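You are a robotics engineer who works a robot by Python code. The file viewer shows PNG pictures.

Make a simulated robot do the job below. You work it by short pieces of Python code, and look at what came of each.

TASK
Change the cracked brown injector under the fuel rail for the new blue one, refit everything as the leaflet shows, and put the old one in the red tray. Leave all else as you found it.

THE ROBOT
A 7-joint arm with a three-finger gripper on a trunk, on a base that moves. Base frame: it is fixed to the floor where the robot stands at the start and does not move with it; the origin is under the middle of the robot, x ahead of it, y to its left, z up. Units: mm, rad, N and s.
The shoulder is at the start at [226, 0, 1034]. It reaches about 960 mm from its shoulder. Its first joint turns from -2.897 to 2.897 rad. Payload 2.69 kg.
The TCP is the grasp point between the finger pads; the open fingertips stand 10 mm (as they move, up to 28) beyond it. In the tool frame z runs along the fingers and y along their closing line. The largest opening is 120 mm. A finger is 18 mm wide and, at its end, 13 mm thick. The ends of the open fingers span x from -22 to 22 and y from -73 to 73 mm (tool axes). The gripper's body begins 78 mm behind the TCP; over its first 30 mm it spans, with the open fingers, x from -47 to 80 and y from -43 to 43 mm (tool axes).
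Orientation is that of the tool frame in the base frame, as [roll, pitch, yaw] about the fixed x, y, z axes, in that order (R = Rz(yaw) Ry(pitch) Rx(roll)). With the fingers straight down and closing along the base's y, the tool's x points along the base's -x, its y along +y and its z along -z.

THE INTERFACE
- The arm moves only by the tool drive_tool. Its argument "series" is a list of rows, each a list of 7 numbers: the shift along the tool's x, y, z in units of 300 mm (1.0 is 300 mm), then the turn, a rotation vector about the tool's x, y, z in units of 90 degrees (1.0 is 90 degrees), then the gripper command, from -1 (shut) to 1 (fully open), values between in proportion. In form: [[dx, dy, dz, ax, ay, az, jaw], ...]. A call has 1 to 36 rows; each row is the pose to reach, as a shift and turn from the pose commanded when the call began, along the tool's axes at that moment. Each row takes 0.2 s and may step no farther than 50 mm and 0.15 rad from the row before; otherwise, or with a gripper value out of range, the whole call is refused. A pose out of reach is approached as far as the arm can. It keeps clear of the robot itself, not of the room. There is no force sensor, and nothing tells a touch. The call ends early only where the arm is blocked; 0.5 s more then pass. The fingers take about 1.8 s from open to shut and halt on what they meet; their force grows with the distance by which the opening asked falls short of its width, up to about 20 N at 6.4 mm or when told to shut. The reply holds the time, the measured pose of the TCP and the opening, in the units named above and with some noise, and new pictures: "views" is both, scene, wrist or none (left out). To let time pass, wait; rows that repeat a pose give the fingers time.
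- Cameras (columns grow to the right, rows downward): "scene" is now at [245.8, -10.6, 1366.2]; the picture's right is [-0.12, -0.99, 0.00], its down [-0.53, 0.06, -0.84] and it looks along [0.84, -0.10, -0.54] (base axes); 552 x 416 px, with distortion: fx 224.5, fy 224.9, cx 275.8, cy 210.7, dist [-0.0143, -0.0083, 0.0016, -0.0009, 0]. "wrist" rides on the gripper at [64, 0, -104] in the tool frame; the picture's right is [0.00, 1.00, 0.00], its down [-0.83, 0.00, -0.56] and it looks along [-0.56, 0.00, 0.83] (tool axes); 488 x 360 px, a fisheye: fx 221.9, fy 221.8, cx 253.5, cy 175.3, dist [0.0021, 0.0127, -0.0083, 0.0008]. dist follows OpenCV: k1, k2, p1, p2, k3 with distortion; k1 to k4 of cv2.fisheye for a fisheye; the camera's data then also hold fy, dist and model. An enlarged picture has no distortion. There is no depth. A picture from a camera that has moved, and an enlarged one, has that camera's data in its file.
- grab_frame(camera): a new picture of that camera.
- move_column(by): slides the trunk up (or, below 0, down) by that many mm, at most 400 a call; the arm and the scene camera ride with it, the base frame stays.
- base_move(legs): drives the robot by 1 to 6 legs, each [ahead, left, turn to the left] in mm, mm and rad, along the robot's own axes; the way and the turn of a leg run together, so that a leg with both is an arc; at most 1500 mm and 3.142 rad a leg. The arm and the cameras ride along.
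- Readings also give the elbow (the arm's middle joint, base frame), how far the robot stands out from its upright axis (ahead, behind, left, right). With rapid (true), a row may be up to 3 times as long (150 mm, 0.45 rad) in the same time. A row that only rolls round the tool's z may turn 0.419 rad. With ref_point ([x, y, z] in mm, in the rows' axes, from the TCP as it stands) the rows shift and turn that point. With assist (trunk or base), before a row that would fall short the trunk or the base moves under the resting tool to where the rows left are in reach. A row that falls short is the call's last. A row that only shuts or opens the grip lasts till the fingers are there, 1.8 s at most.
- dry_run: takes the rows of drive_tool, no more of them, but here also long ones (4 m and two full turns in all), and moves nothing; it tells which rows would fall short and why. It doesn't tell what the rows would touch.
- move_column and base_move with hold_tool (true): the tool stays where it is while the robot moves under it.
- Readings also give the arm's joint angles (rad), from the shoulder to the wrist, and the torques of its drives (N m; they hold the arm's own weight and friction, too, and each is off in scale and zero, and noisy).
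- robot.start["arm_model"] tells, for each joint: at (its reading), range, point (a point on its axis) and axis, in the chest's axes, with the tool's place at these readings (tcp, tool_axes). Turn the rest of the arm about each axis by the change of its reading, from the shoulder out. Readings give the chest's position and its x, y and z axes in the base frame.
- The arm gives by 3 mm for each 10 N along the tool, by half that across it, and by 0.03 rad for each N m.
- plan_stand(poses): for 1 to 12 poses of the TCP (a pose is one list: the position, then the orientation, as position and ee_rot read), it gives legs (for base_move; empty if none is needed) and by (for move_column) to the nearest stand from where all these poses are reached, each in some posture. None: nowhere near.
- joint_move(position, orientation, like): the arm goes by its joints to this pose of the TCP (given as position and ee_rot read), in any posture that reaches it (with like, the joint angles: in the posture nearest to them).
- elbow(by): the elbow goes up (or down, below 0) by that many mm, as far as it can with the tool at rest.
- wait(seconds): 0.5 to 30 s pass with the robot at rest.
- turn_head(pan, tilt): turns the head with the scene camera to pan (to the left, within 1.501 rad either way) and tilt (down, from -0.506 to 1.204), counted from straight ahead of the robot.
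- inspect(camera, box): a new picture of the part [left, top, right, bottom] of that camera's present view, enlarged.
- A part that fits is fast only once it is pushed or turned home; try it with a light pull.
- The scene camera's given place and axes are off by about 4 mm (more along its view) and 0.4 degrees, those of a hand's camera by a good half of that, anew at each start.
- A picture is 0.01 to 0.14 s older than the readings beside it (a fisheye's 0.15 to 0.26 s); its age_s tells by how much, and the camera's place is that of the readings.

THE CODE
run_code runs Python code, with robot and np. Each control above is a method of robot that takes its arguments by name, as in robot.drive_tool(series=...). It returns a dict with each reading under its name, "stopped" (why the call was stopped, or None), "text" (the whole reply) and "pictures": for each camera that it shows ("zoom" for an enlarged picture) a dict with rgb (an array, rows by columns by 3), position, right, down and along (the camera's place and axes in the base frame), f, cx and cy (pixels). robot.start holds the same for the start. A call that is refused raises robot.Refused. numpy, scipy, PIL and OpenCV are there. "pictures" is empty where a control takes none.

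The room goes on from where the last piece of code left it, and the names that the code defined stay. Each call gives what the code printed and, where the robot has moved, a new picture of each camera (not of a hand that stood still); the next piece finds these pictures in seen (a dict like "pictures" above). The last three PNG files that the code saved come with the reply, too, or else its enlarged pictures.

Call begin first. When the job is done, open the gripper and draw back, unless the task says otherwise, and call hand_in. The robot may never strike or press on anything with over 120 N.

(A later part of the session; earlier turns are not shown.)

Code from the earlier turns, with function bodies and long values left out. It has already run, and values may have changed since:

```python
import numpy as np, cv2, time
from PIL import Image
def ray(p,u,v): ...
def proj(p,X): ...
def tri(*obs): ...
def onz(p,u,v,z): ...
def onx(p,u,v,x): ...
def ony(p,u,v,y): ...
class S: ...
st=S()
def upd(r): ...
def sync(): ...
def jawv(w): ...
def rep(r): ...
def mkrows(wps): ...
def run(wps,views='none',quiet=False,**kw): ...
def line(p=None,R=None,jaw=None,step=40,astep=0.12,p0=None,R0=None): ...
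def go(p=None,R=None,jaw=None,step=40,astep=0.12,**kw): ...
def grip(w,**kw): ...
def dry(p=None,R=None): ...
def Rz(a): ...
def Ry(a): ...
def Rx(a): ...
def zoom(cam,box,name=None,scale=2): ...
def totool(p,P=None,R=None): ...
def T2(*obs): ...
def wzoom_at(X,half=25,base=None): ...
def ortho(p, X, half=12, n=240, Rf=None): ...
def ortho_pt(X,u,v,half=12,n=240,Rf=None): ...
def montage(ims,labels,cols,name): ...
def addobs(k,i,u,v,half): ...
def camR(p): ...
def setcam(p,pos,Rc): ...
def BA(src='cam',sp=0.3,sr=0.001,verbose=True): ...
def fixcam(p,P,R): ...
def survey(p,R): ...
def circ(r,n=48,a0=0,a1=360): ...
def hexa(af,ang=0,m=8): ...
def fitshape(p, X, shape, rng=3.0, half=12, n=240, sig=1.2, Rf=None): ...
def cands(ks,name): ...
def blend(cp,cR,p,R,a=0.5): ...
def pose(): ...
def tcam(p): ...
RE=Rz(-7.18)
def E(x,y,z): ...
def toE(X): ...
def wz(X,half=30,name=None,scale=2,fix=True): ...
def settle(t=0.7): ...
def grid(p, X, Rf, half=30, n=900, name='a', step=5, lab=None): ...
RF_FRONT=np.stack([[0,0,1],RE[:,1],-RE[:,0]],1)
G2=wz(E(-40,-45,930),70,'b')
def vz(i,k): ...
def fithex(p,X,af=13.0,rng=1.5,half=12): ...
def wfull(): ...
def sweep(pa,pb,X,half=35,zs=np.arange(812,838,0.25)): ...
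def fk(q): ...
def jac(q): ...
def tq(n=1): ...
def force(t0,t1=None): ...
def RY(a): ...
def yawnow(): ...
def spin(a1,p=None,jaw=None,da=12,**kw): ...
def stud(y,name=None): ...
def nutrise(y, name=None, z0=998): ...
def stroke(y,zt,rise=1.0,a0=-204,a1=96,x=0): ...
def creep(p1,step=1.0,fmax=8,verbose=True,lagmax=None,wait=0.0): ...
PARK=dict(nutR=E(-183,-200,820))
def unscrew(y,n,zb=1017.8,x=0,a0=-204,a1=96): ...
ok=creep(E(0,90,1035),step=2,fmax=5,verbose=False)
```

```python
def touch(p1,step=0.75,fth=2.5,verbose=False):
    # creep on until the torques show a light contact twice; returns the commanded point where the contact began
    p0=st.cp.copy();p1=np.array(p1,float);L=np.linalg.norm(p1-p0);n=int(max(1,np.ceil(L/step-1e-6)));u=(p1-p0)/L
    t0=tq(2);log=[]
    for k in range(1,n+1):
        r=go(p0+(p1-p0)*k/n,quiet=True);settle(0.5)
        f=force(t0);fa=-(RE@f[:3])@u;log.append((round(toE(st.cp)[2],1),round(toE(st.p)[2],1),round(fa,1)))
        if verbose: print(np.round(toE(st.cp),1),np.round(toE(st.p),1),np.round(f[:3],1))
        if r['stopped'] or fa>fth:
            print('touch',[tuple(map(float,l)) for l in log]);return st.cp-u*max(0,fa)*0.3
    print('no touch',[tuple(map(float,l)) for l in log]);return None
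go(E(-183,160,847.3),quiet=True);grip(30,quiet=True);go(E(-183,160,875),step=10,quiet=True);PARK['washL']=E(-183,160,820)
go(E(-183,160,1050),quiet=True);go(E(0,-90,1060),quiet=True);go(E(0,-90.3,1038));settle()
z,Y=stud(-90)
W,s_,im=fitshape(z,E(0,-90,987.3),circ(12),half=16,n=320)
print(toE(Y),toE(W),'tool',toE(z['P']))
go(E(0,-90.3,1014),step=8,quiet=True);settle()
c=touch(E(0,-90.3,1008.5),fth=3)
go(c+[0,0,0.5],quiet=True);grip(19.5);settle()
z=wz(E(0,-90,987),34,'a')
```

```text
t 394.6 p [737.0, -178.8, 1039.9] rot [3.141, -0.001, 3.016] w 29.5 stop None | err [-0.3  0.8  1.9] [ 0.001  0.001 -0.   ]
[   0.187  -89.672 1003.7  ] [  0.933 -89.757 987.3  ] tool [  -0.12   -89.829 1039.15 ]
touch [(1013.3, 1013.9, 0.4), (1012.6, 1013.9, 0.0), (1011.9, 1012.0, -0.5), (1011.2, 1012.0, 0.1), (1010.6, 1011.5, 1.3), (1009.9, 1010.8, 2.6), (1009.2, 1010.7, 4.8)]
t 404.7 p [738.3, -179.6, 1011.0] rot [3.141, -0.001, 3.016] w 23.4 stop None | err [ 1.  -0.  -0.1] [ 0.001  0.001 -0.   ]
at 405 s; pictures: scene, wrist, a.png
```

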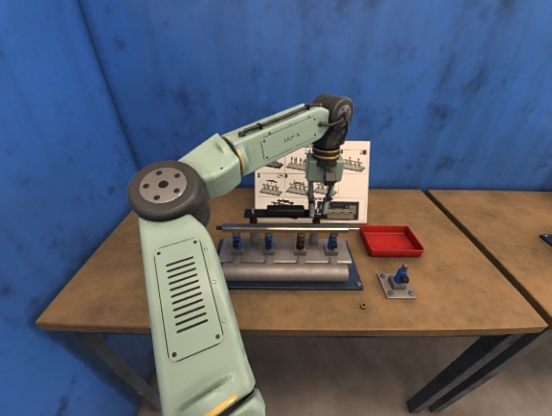

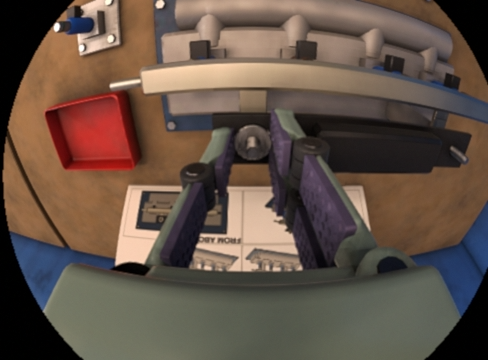

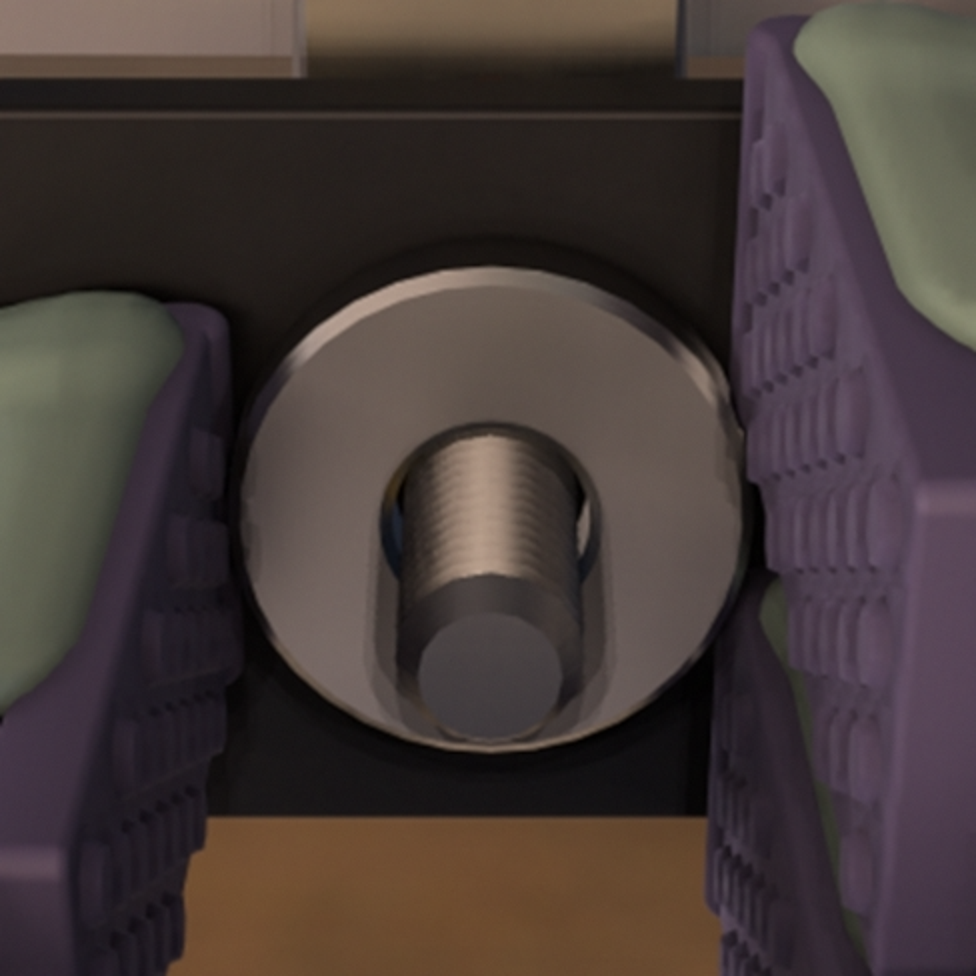

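```python
ok=creep(E(0,-90.3,1035),step=2,fmax=5,verbose=False);print(ok,st.w)
z=wz(E(0,-90,1011),34,'a')
if ok and st.w>22:
    go(E(0,-90,1050),step=15,quiet=True);go(E(-183,-150,1040),step=25,quiet=True);go(E(-183,-150,870),step=25,quiet=True);go(E(-183,-150,851),step=8,quiet=True);settle();print(st.w)
    c=touch(E(-183,-150,845),step=1)
    go(c+[0,0,0.2],quiet=True);grip(30,quiet=True);go(E(-183,-150,875),step=10,quiet=True);PARK['washR']=E(-183,-150,820);settle()
    z=wz(E(-183,-165,824),50,'b')
    go(E(-183,-150,1050),quiet=True);go(E(-20,0,1060),jaw=1,quiet=True);settle()
    K1=wz(E(0,0,990),(125,60),'c')
```

```text
True 23.4
23.4
touch [(850.0, 852.2, 0.2), (849.0, 851.1, 0.2), (848.0, 849.8, 0.9), (847.0, 849.3, 0.6), (846.0, 848.9, 2.4), (845.0, 848.8, 4.9)]
at 431 s; pictures: scene, wrist, a.png, b.png, c.png
```

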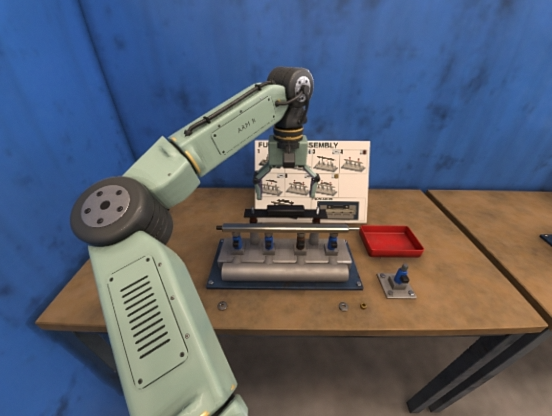

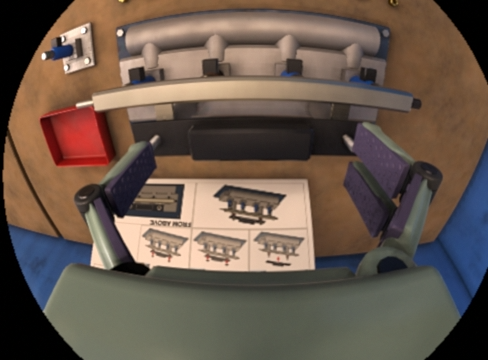

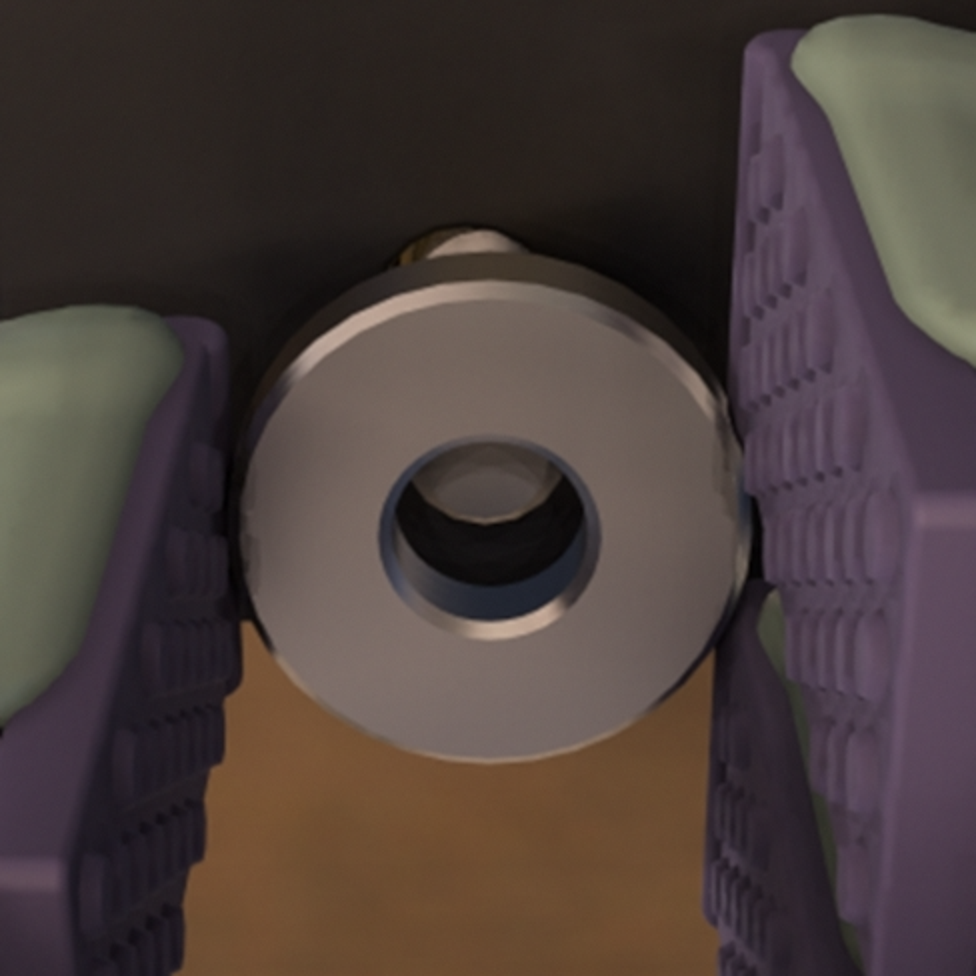

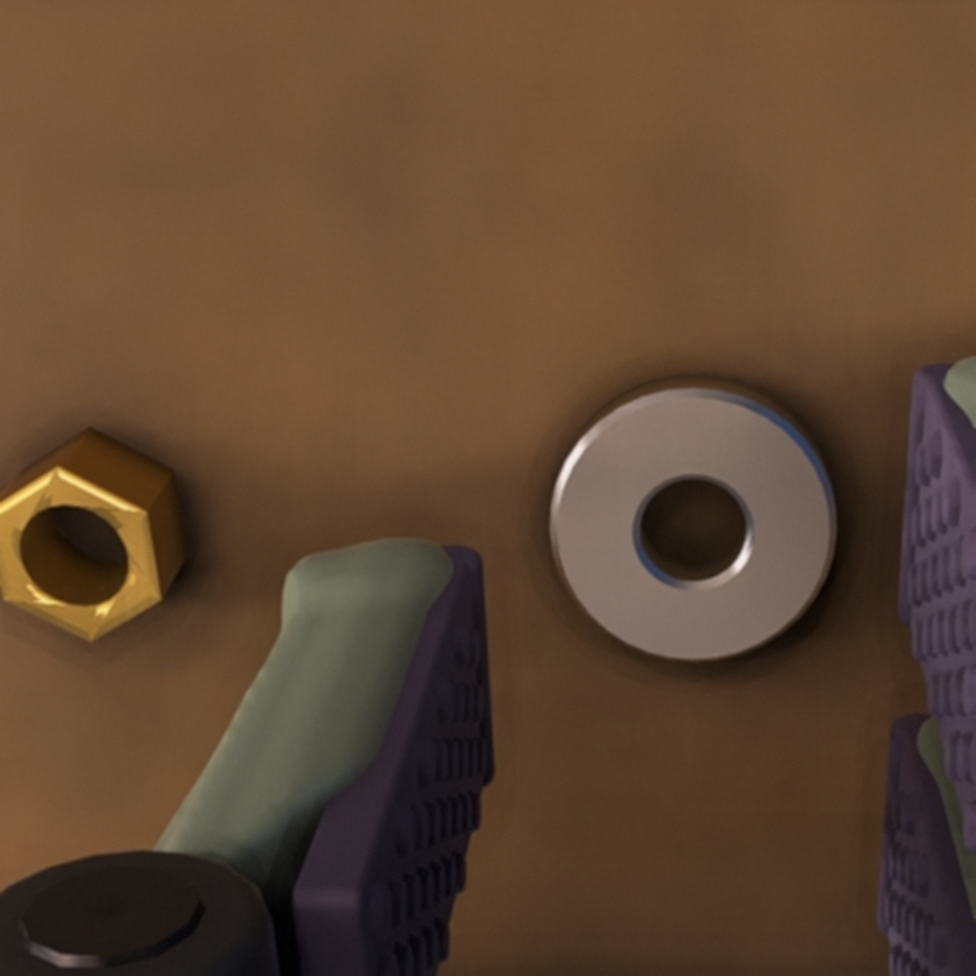

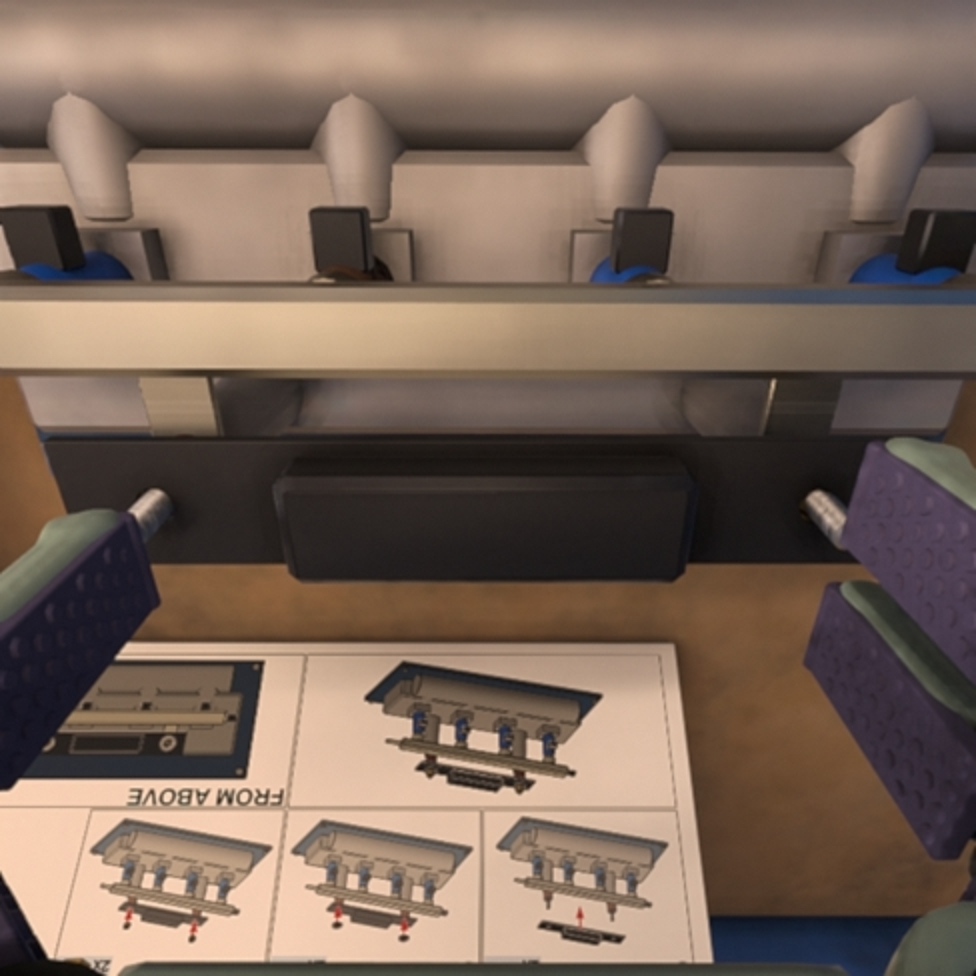

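```python
spin(-90,E(0,0,1050),jaw=jawv(44));settle()
K2=wz(E(0,0,995),80)
grid(K2,E(0,0,1000),RE,60,name='a')
go(E(0,0,1013.5),step=10);settle();t0=tq(2)
grip(0);settle();print(force(t0))
COV0=wfull();K3=wz(E(0,-90,990),25,'b')
```

```text
t 434.0 p [751.3, -89.9, 1050.6] rot [-3.139, 0.001, 1.445] w 43.7 stop None | err [2.7 0.1 0.6] [-0.001  0.003 -0.   ]
t 435.9 p [750.4, -91.3, 1014.2] rot [-3.139, 0.001, 1.445] w 43.7 stop None | err [ 1.8 -1.3  0.7] [-0.001  0.003 -0.   ]
t 438.4 p [750.4, -91.1, 1014.7] rot [-3.14, 0.0, 1.447] w 30.0 stop None | err [ 1.8 -1.1  1.2] [0.    0.002 0.002]
[ 0.433 -0.191  0.445  0.082  0.089  0.014]
at 439 s; pictures: scene, wrist, a.png, b.png
```

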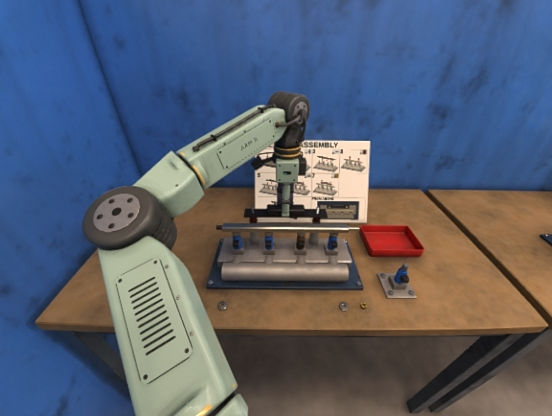

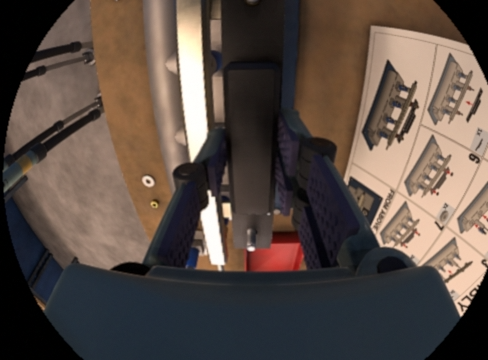

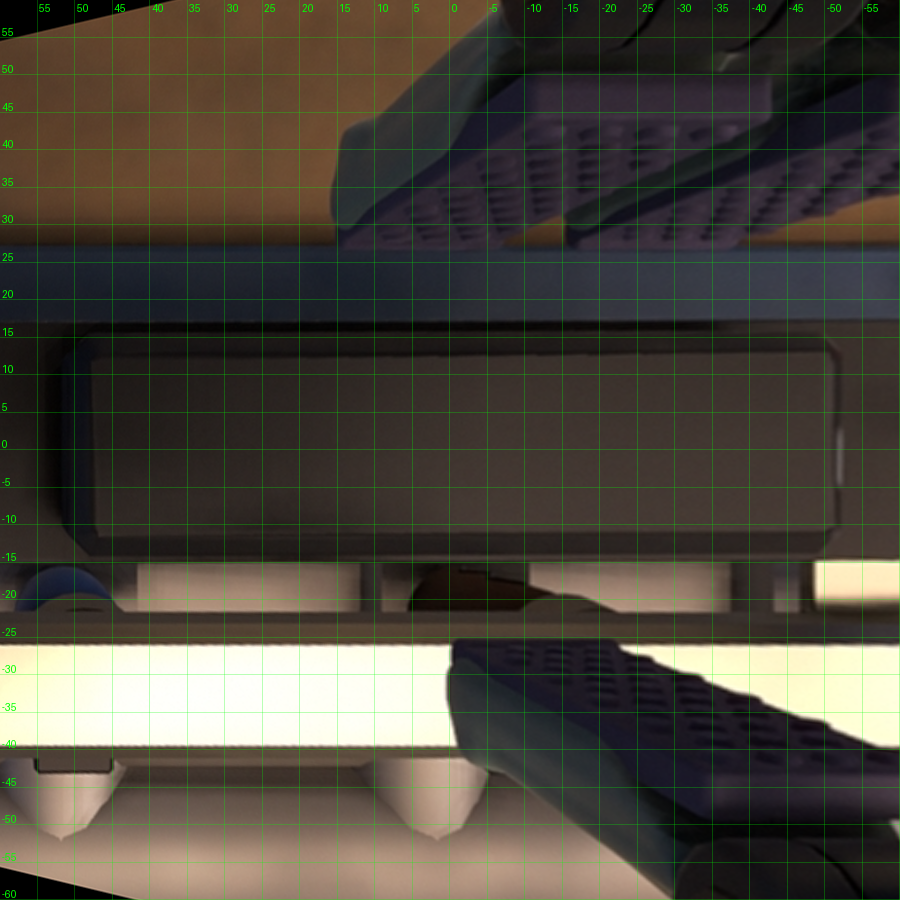

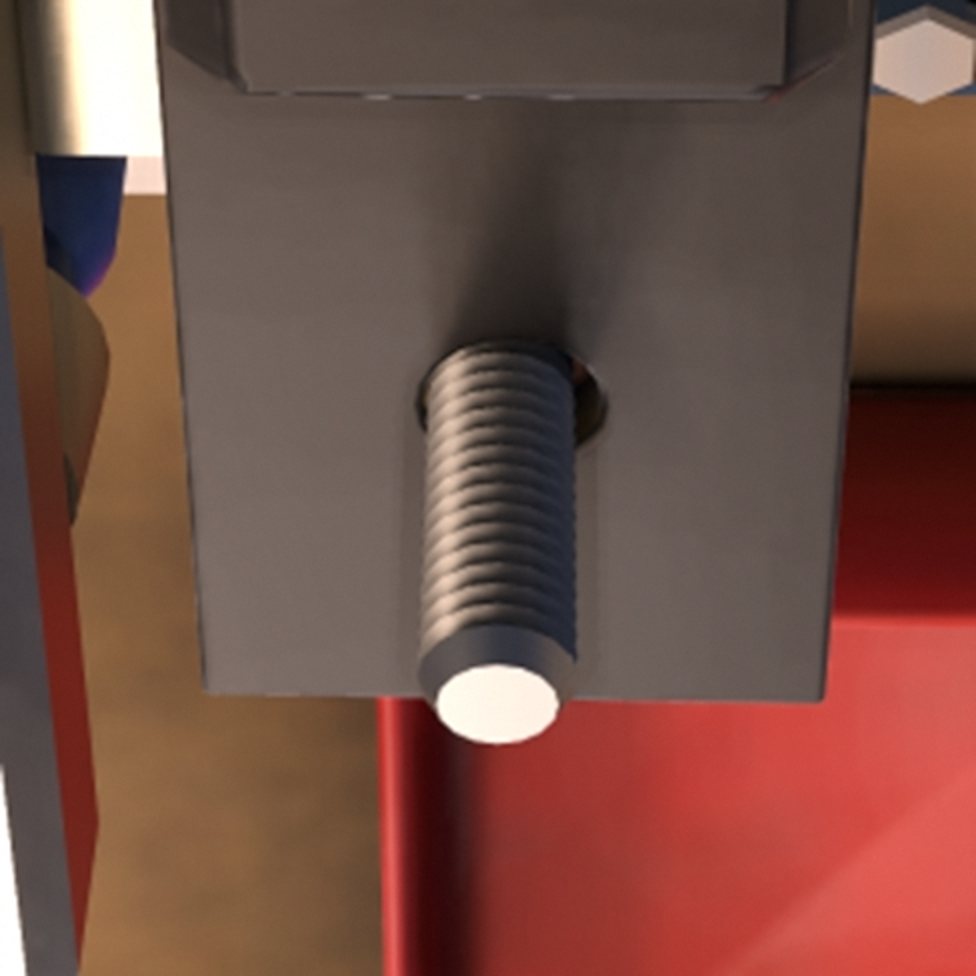

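```python
ok=creep(E(0,0,1044),step=2.5,fmax=8);print(ok,st.w)
settle();K4=wz(E(0,-90,1010),25,'a');K5=zoom('scene',[240,185,330,250],'b')
COV1=wfull()
```

```text
cmd [   0.     0.  1015.8] meas [   0.3    0.1 1017.5] F [-2.2  0.9 -2.3] lag -0.5 w 30.0
cmd [   0.     0.  1018.2] meas [   0.7    0.4 1017.8] F [-1.9  0.3 -2.6] lag 1.6 w 30.0
cmd [   0.     0.  1020.5] meas [   0.1    1.  1021.9] F [-2.2  0.7 -1.9] lag -0.2 w 30.0
cmd [   0.     0.  1022.9] meas [   1.7    0.3 1022.3] F [-1.   0.2 -2. ] lag 1.8 w 30.0
cmd [   0.     0.  1025.2] meas [   2.6   -0.5 1024.8] F [ 0.6 -0.7 -1.3] lag 1.6 w 30.0
cmd [   0.     0.  1027.6] meas [   1.5   -0.2 1028.4] F [-1.7  0.9 -1.2] lag 0.4 w 30.0
cmd [   0.     0.  1029.9] meas [   1.9    0.4 1031.1] F [-0.9  0.3 -2.1] lag 0.0 w 30.0
cmd [   0.     0.  1032.3] meas [   2.4   -0.2 1032.3] F [-1.1  0.2 -2.8] lag 1.2 w 30.0
cmd [   0.     0.  1034.6] meas [   1.6    1.8 1035.6] F [ 0.4 -0.8  0.1] lag 0.2 w 30.0
cmd [   0.    0. 1037.] meas [   1.4   -0.8 1037.5] F [-2.9  0.6 -2. ] lag 0.7 w 30.0
cmd [   0.     0.  1039.3] meas [   2.    -1.  1039.6] F [-1.8  0.5 -1.6] lag 0.9 w 30.0
cmd [   0.     0.  1041.7] meas [   2.1    0.9 1043. ] F [-2.2  0.4 -1.9] lag -0.1 w 30.0
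cmd [   0.    0. 1044.] meas [   0.4    0.1 1044.9] F [-3.7  1.1 -2.4] lag 0.3 w 30.0
True 30.0
at 447 s; pictures: scene, wrist, a.png, b.png
```

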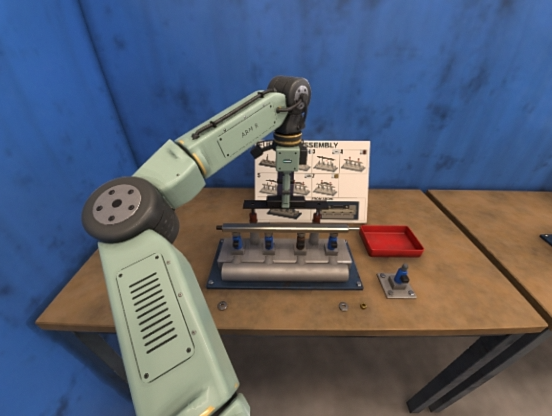

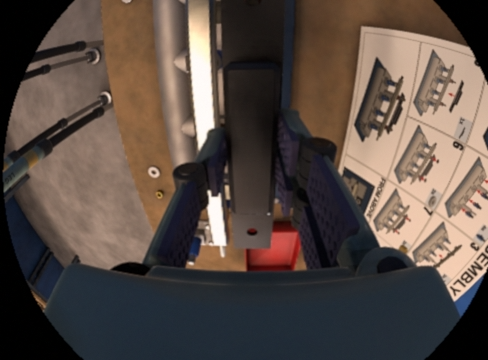

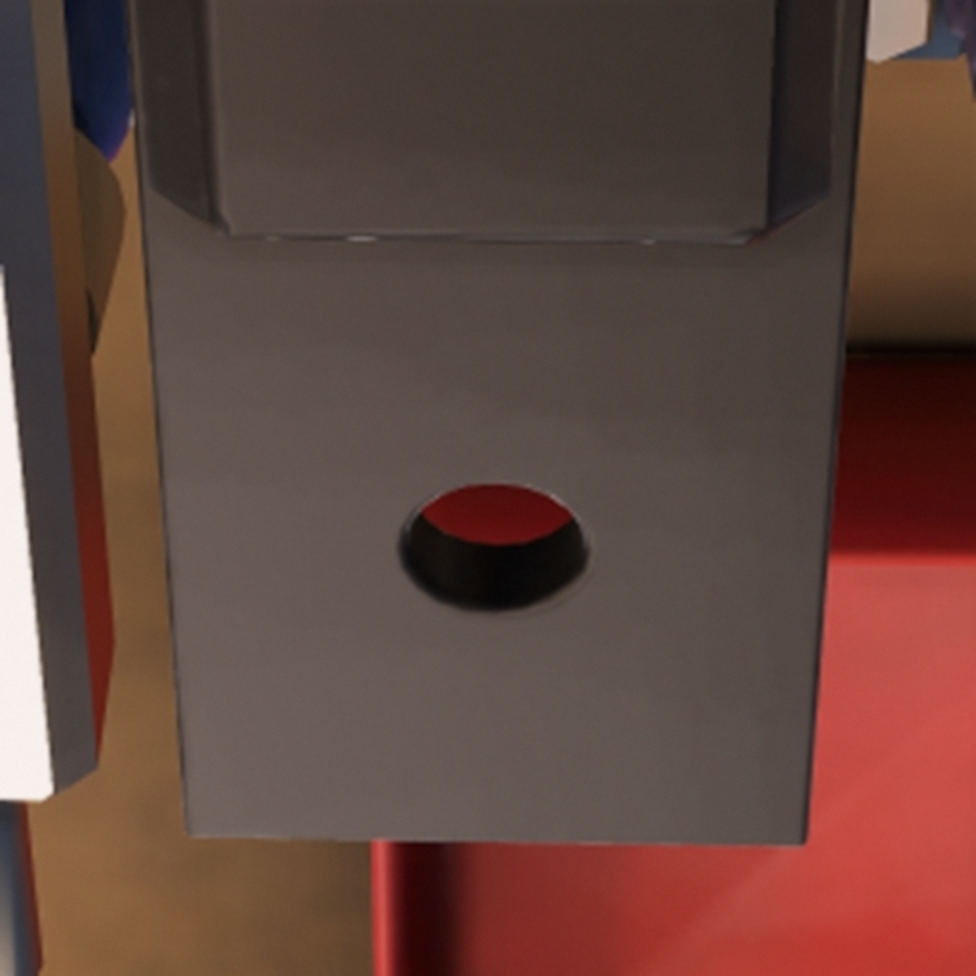

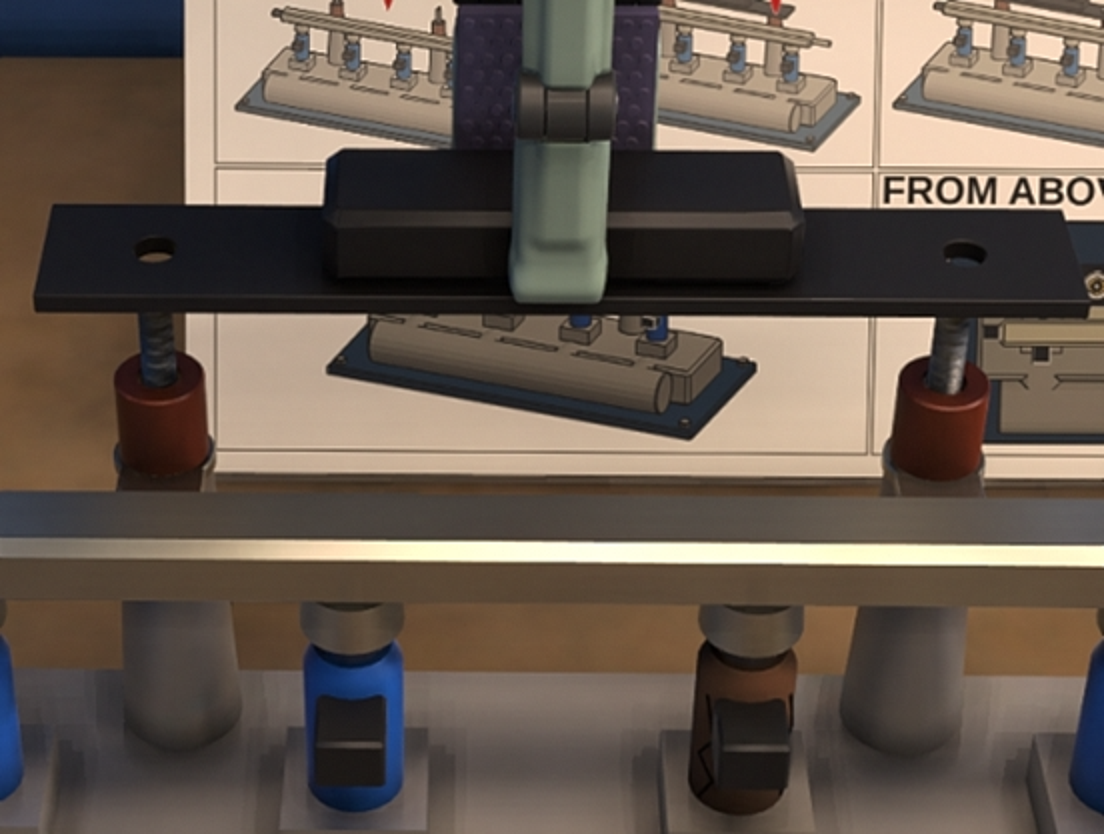

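```python
go(E(0,0,1060),step=15,quiet=True);go(E(-186,5,1050),step=25,quiet=True);go(E(-186,5,880),step=25,quiet=True);go(E(-186,5,858),step=8,quiet=True);settle()
c=touch(E(-186,5,849),step=1,fth=3.5)
if c is not None:
    go(c,quiet=True);grip(42,quiet=True);PARK['cover']=st.cp.copy();go(E(-186,5,900),step=10,quiet=True)
    go(E(-186,5,1050),quiet=True);spin(0,E(0,90,1040),jaw=jawv(32));settle()
    z,Y=stud(90);Image.fromarray(z['rgb']).resize((976,976),Image.BICUBIC).save('b.png');print(toE(Y),toE(z['P']))
```

```text
touch [(857.0, 858.0, -0.2), (856.0, 856.4, -0.3), (855.0, 856.0, 2.1), (854.0, 855.9, 3.3), (853.0, 855.9, 5.7)]
t 465.5 p [762.0, 0.2, 1041.9] rot [3.141, -0.002, 3.011] w 32.2 stop None | err [2.1 0.9 1.9] [ 0.001  0.002 -0.005]
[   0.248   90.207 1003.7  ] [   0.971   90.464 1040.85 ]
at 466 s; pictures: scene, wrist, b.png
```

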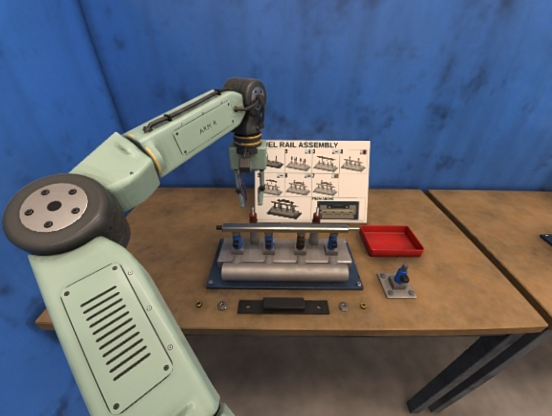

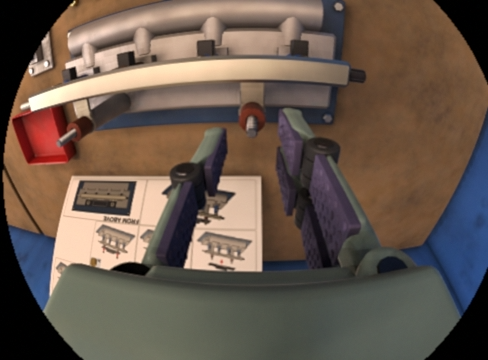

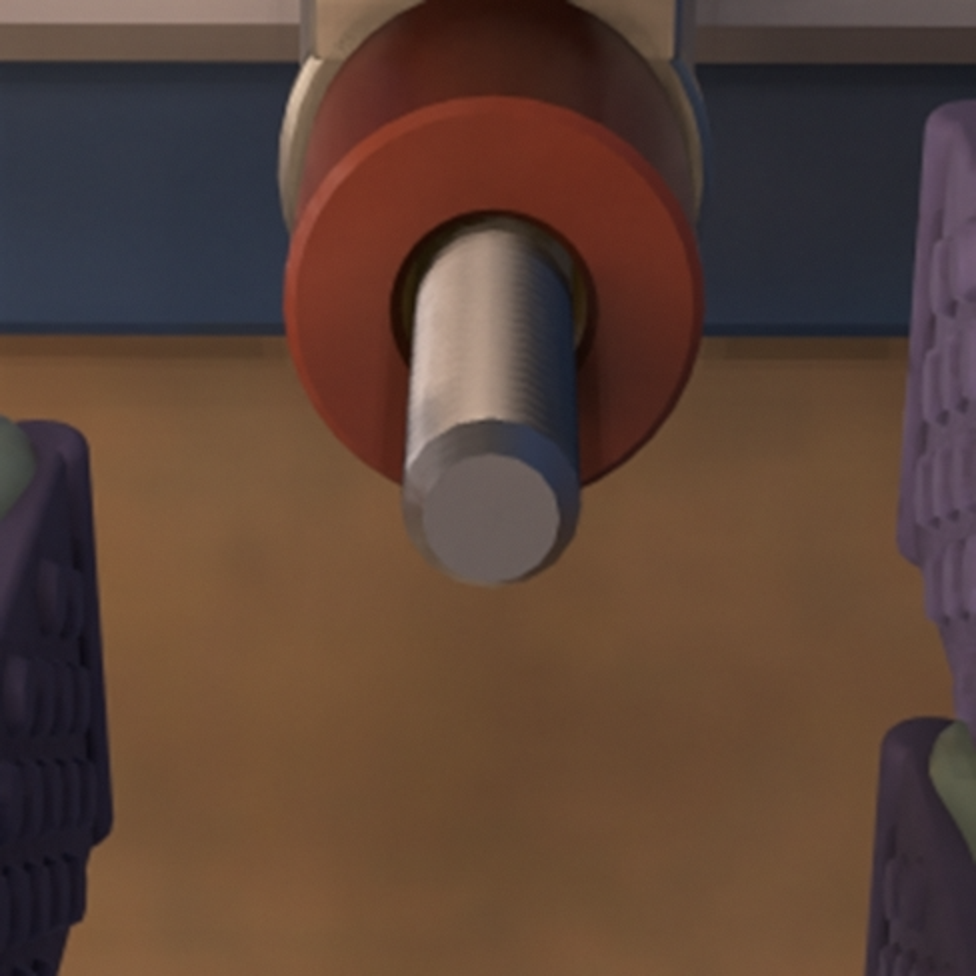

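```python
def take_spacer(y,park):
    go(E(0,y,1040),jaw=jawv(32),quiet=True);go(E(0,y,990),step=10,quiet=True);settle();grip(0,quiet=True);settle();print('w',st.w)
    wz(E(0,y,980),40,'a')
    ok=creep(E(0,y,1042),step=4,fmax=7,verbose=False);print(ok,st.w)
    if not ok or st.w<17: return
    wz(E(0,y,1025),40,'b')
    go(E(0,y,1060),step=15,quiet=True);go(E(park[0],park[1],1050),step=30,quiet=True);go(E(park[0],park[1],880),step=25,quiet=True);go(E(park[0],park[1],857),step=8,quiet=True);settle()
    c=touch(E(park[0],park[1],849),step=1,fth=3)
    if c is None: return
    go(c,quiet=True);grip(32,quiet=True);go(E(park[0],park[1],890),step=10,quiet=True);settle();wz(E(park[0],park[1],838),40,'c')
    go(E(park[0],park[1],1050),quiet=True);return c
PARK['spL']=take_spacer(90,(-150,490));print(toE(PARK['spL']))
```

```text
w 20.2
True 20.2
touch [(856.0, 857.3, 0.1), (855.0, 856.9, 0.1), (854.0, 855.8, 0.2), (853.0, 854.5, -0.1), (852.0, 854.0, 1.5), (851.0, 854.0, 2.6), (850.0, 854.0, 4.1)]
[-150.    490.    851.24]
at 496 s; pictures: scene, wrist, a.png, b.png, c.png
```

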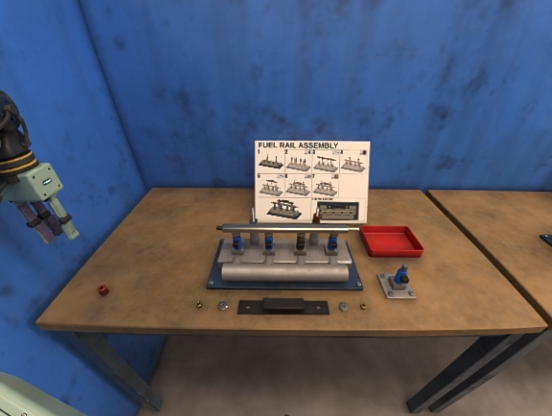

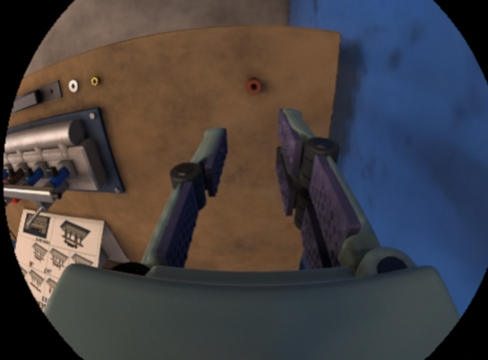

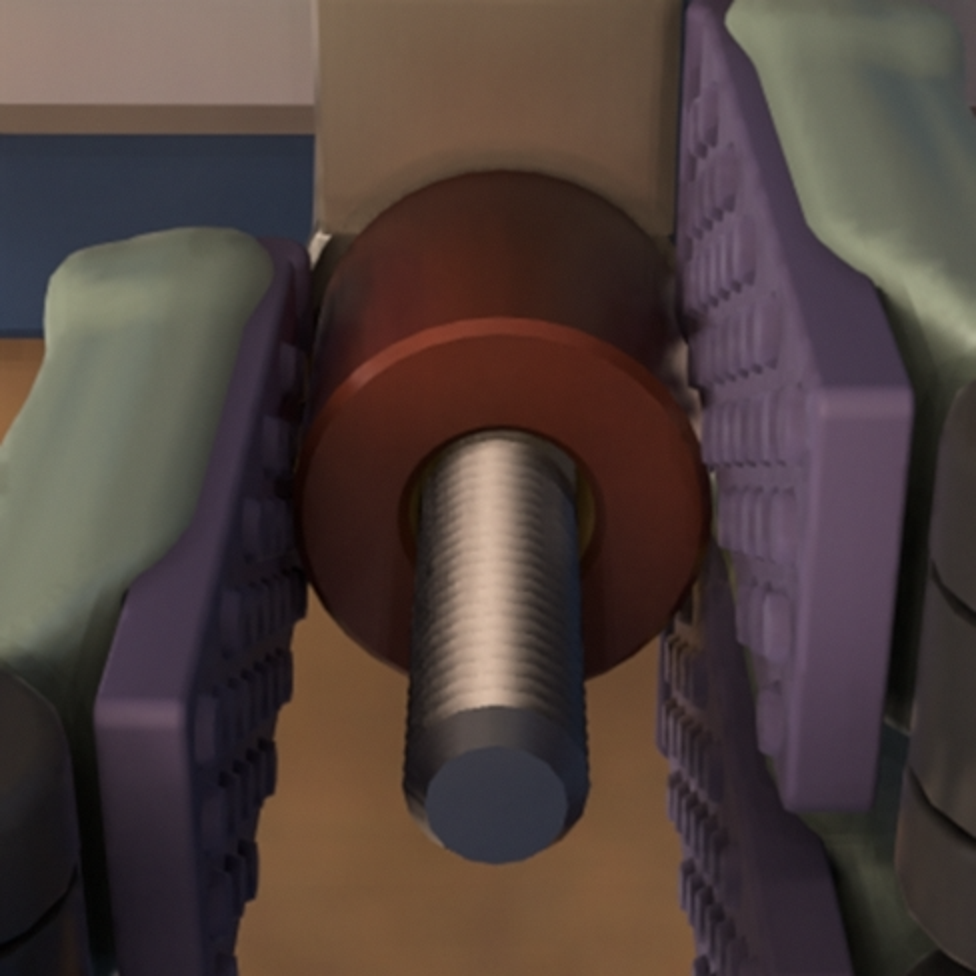

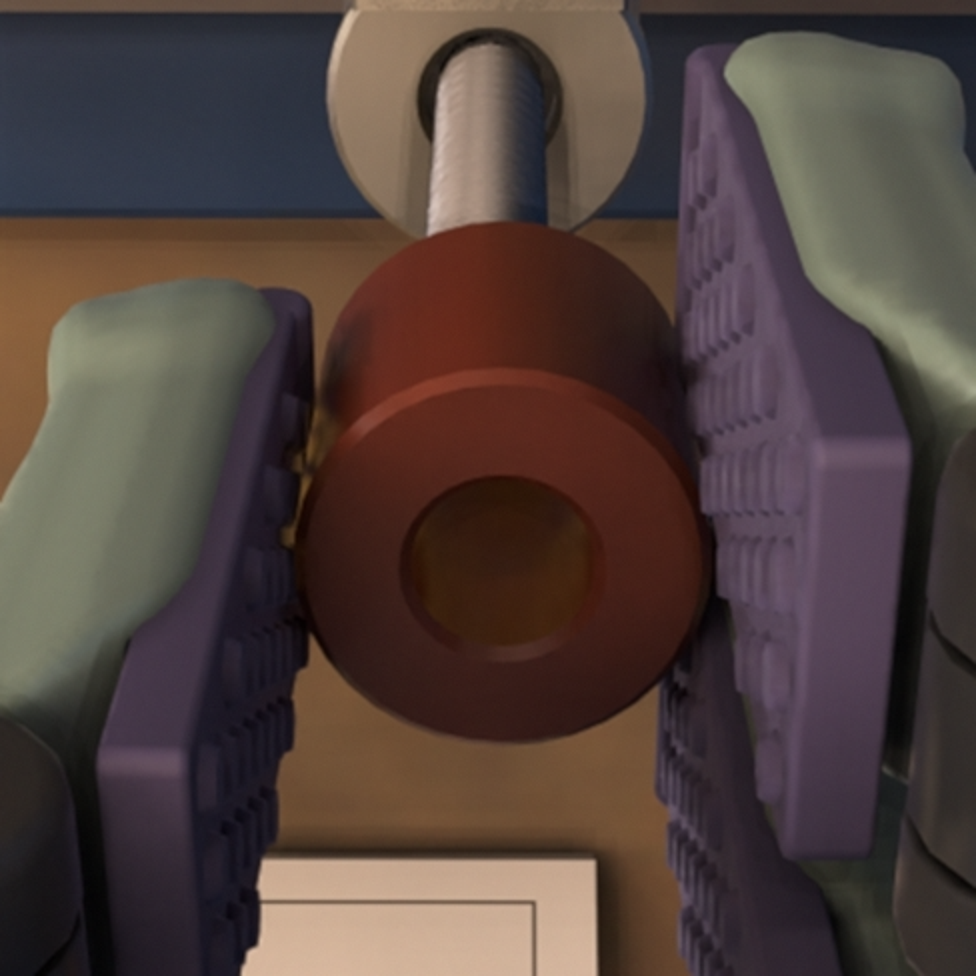

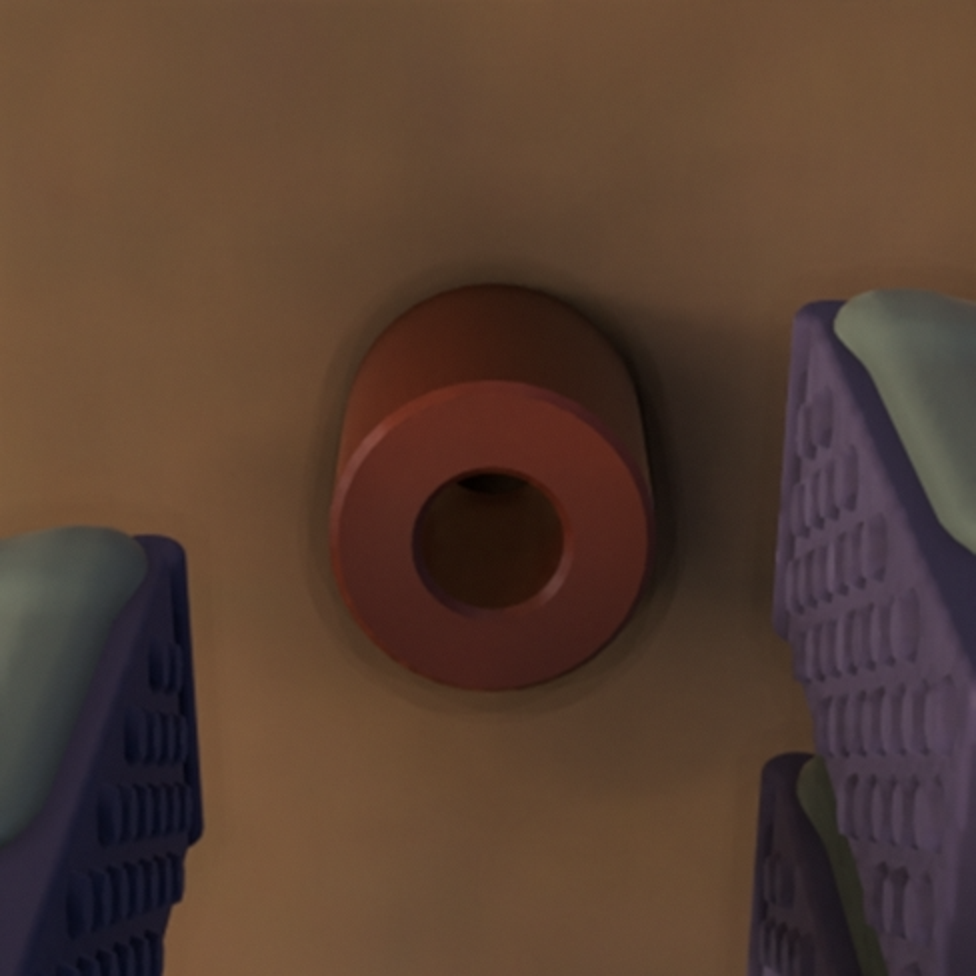

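```python
go(E(0,-90.3,1060),quiet=True)
PARK['spR']=take_spacer(-90.3,(-150,425));print(toE(PARK['spR']))
go(E(-45,100,1050),jaw=1,quiet=True);spin(-90,E(-45,100,1040),quiet=True);settle()
L1=wz(E(-35,130,960),70);grid(L1,E(-30,130,965),RE,70,name='a',step=10)
go(E(-45,-170,1040),quiet=True);settle()
L2=wz(E(-35,-135,960),70);grid(L2,E(-30,-135,965),RE,70,name='b',step=10)
go(E(-110,-90,1040),quiet=True);spin(0,quiet=True);settle()
L3=wz(E(-35,-90,950),70,'c')
```

```text
w 19.8
True 19.8
touch [(856.0, 856.7, 0.7), (855.0, 856.2, 0.1), (854.0, 854.2, 0.6), (853.0, 854.7, 0.2), (852.0, 854.7, 2.8), (851.0, 854.7, 4.7)]
[-150.     425.     852.411]
at 543 s; pictures: scene, wrist, a.png, b.png, c.png
```

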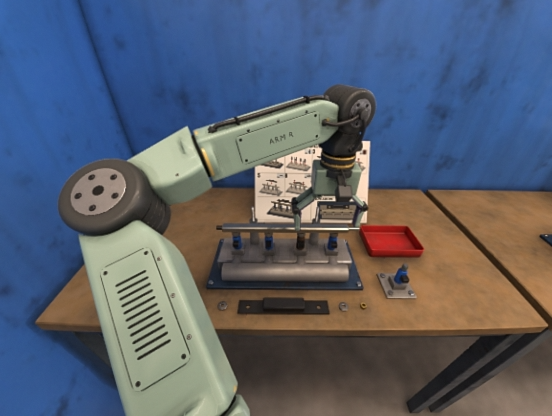

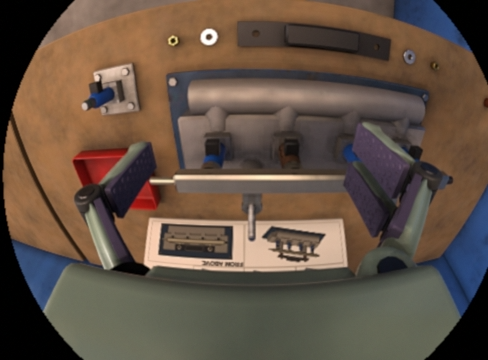

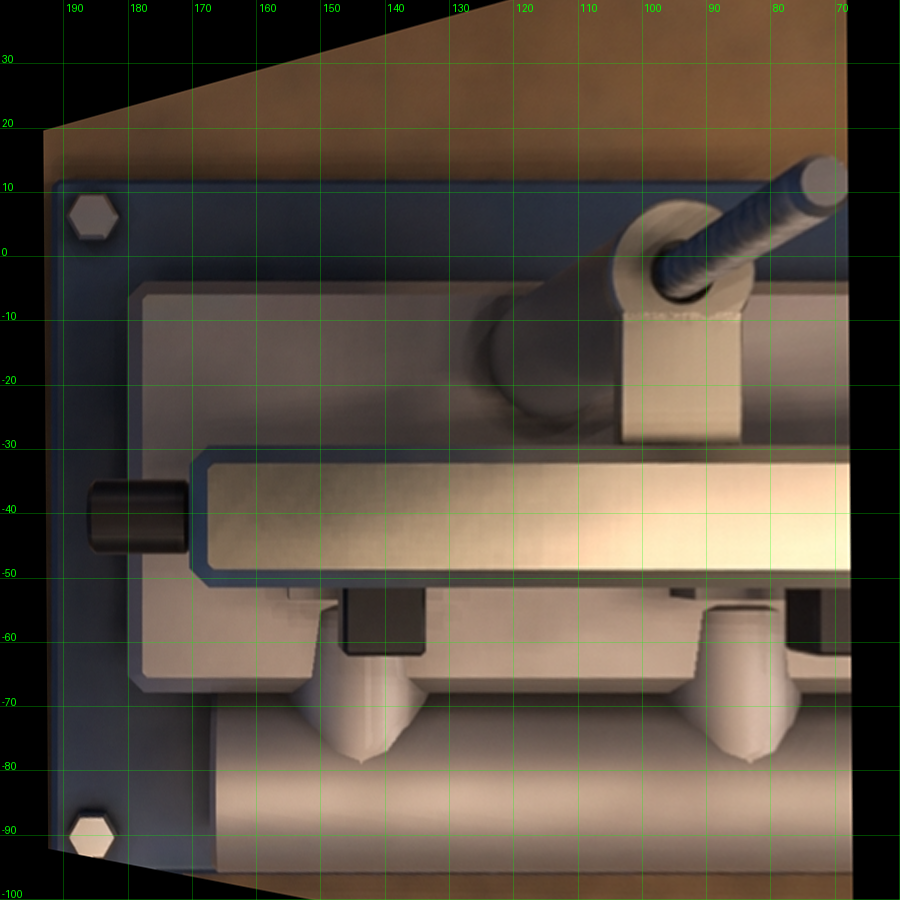

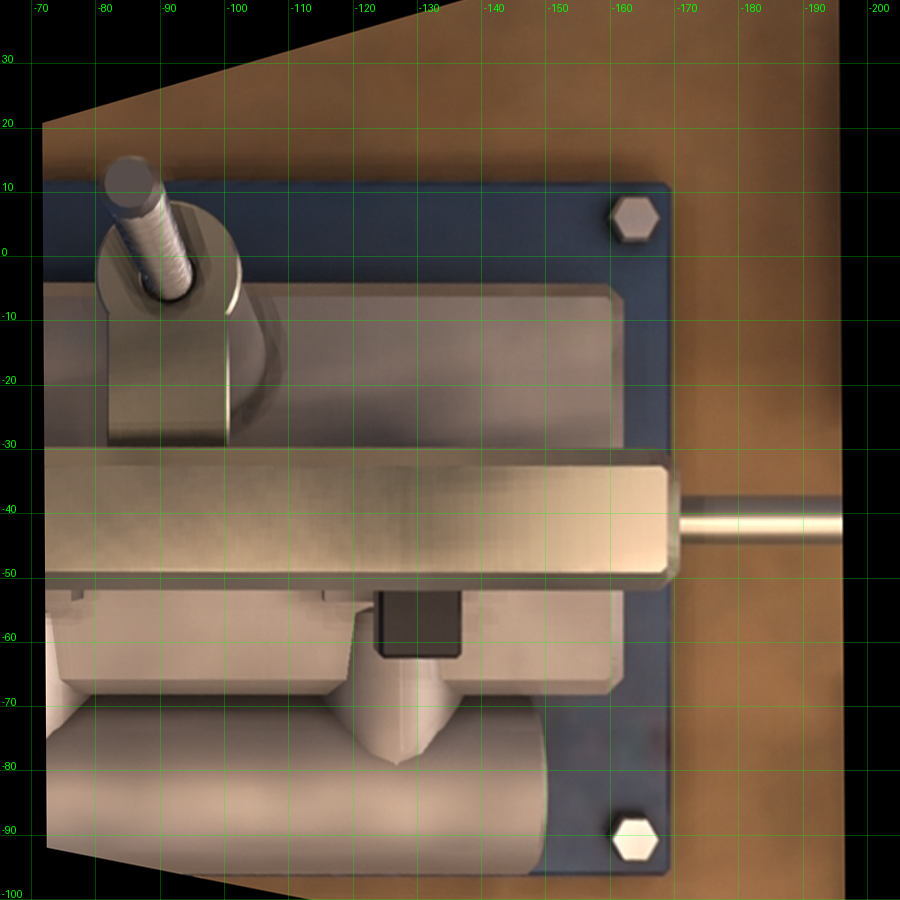

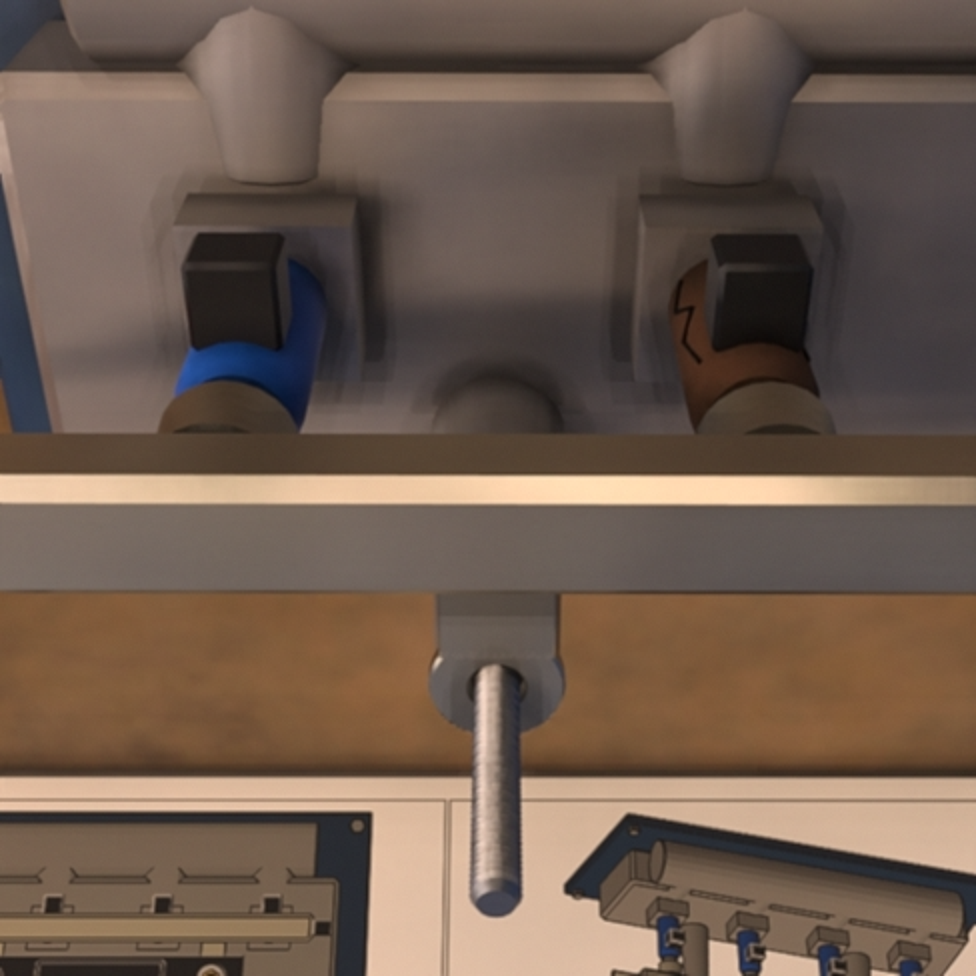

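```python
def onE(p,u,v,ax,val,s=2):
    o,d=ray(p,u/s-(0.25 if s==2 else 0),v/s-(0.25 if s==2 else 0));o=toE(o);d=RE.T@d;return o+d*(val-o[ax])/d[ax]
print('top front',onE(L3,500,506,0,-48.5),'side top',onE(L3,500,475,0,-51.2),'side bottom',onE(L3,500,434,0,-51.2),'top back',onE(L3,500,591,0,-32))
print('tab ring',onE(L3,430,682,0,0),onE(L3,565,682,0,0),'stud',onE(L3,497,897,0,0))
grid(G2,E(-40,-48,920),RF_FRONT,40,name='a');
```

```text
top front [-48.5   -89.021 974.155] side top [-51.2   -89.038 970.14 ] side bottom [-51.2   -89.073 958.886] top back [-32.    -88.995 972.965]
tab ring [   0.    -101.056  957.684] [  0.    -77.774 957.588] stud [   0.     -89.279 1004.109]
at 543 s; pictures: a.png
```

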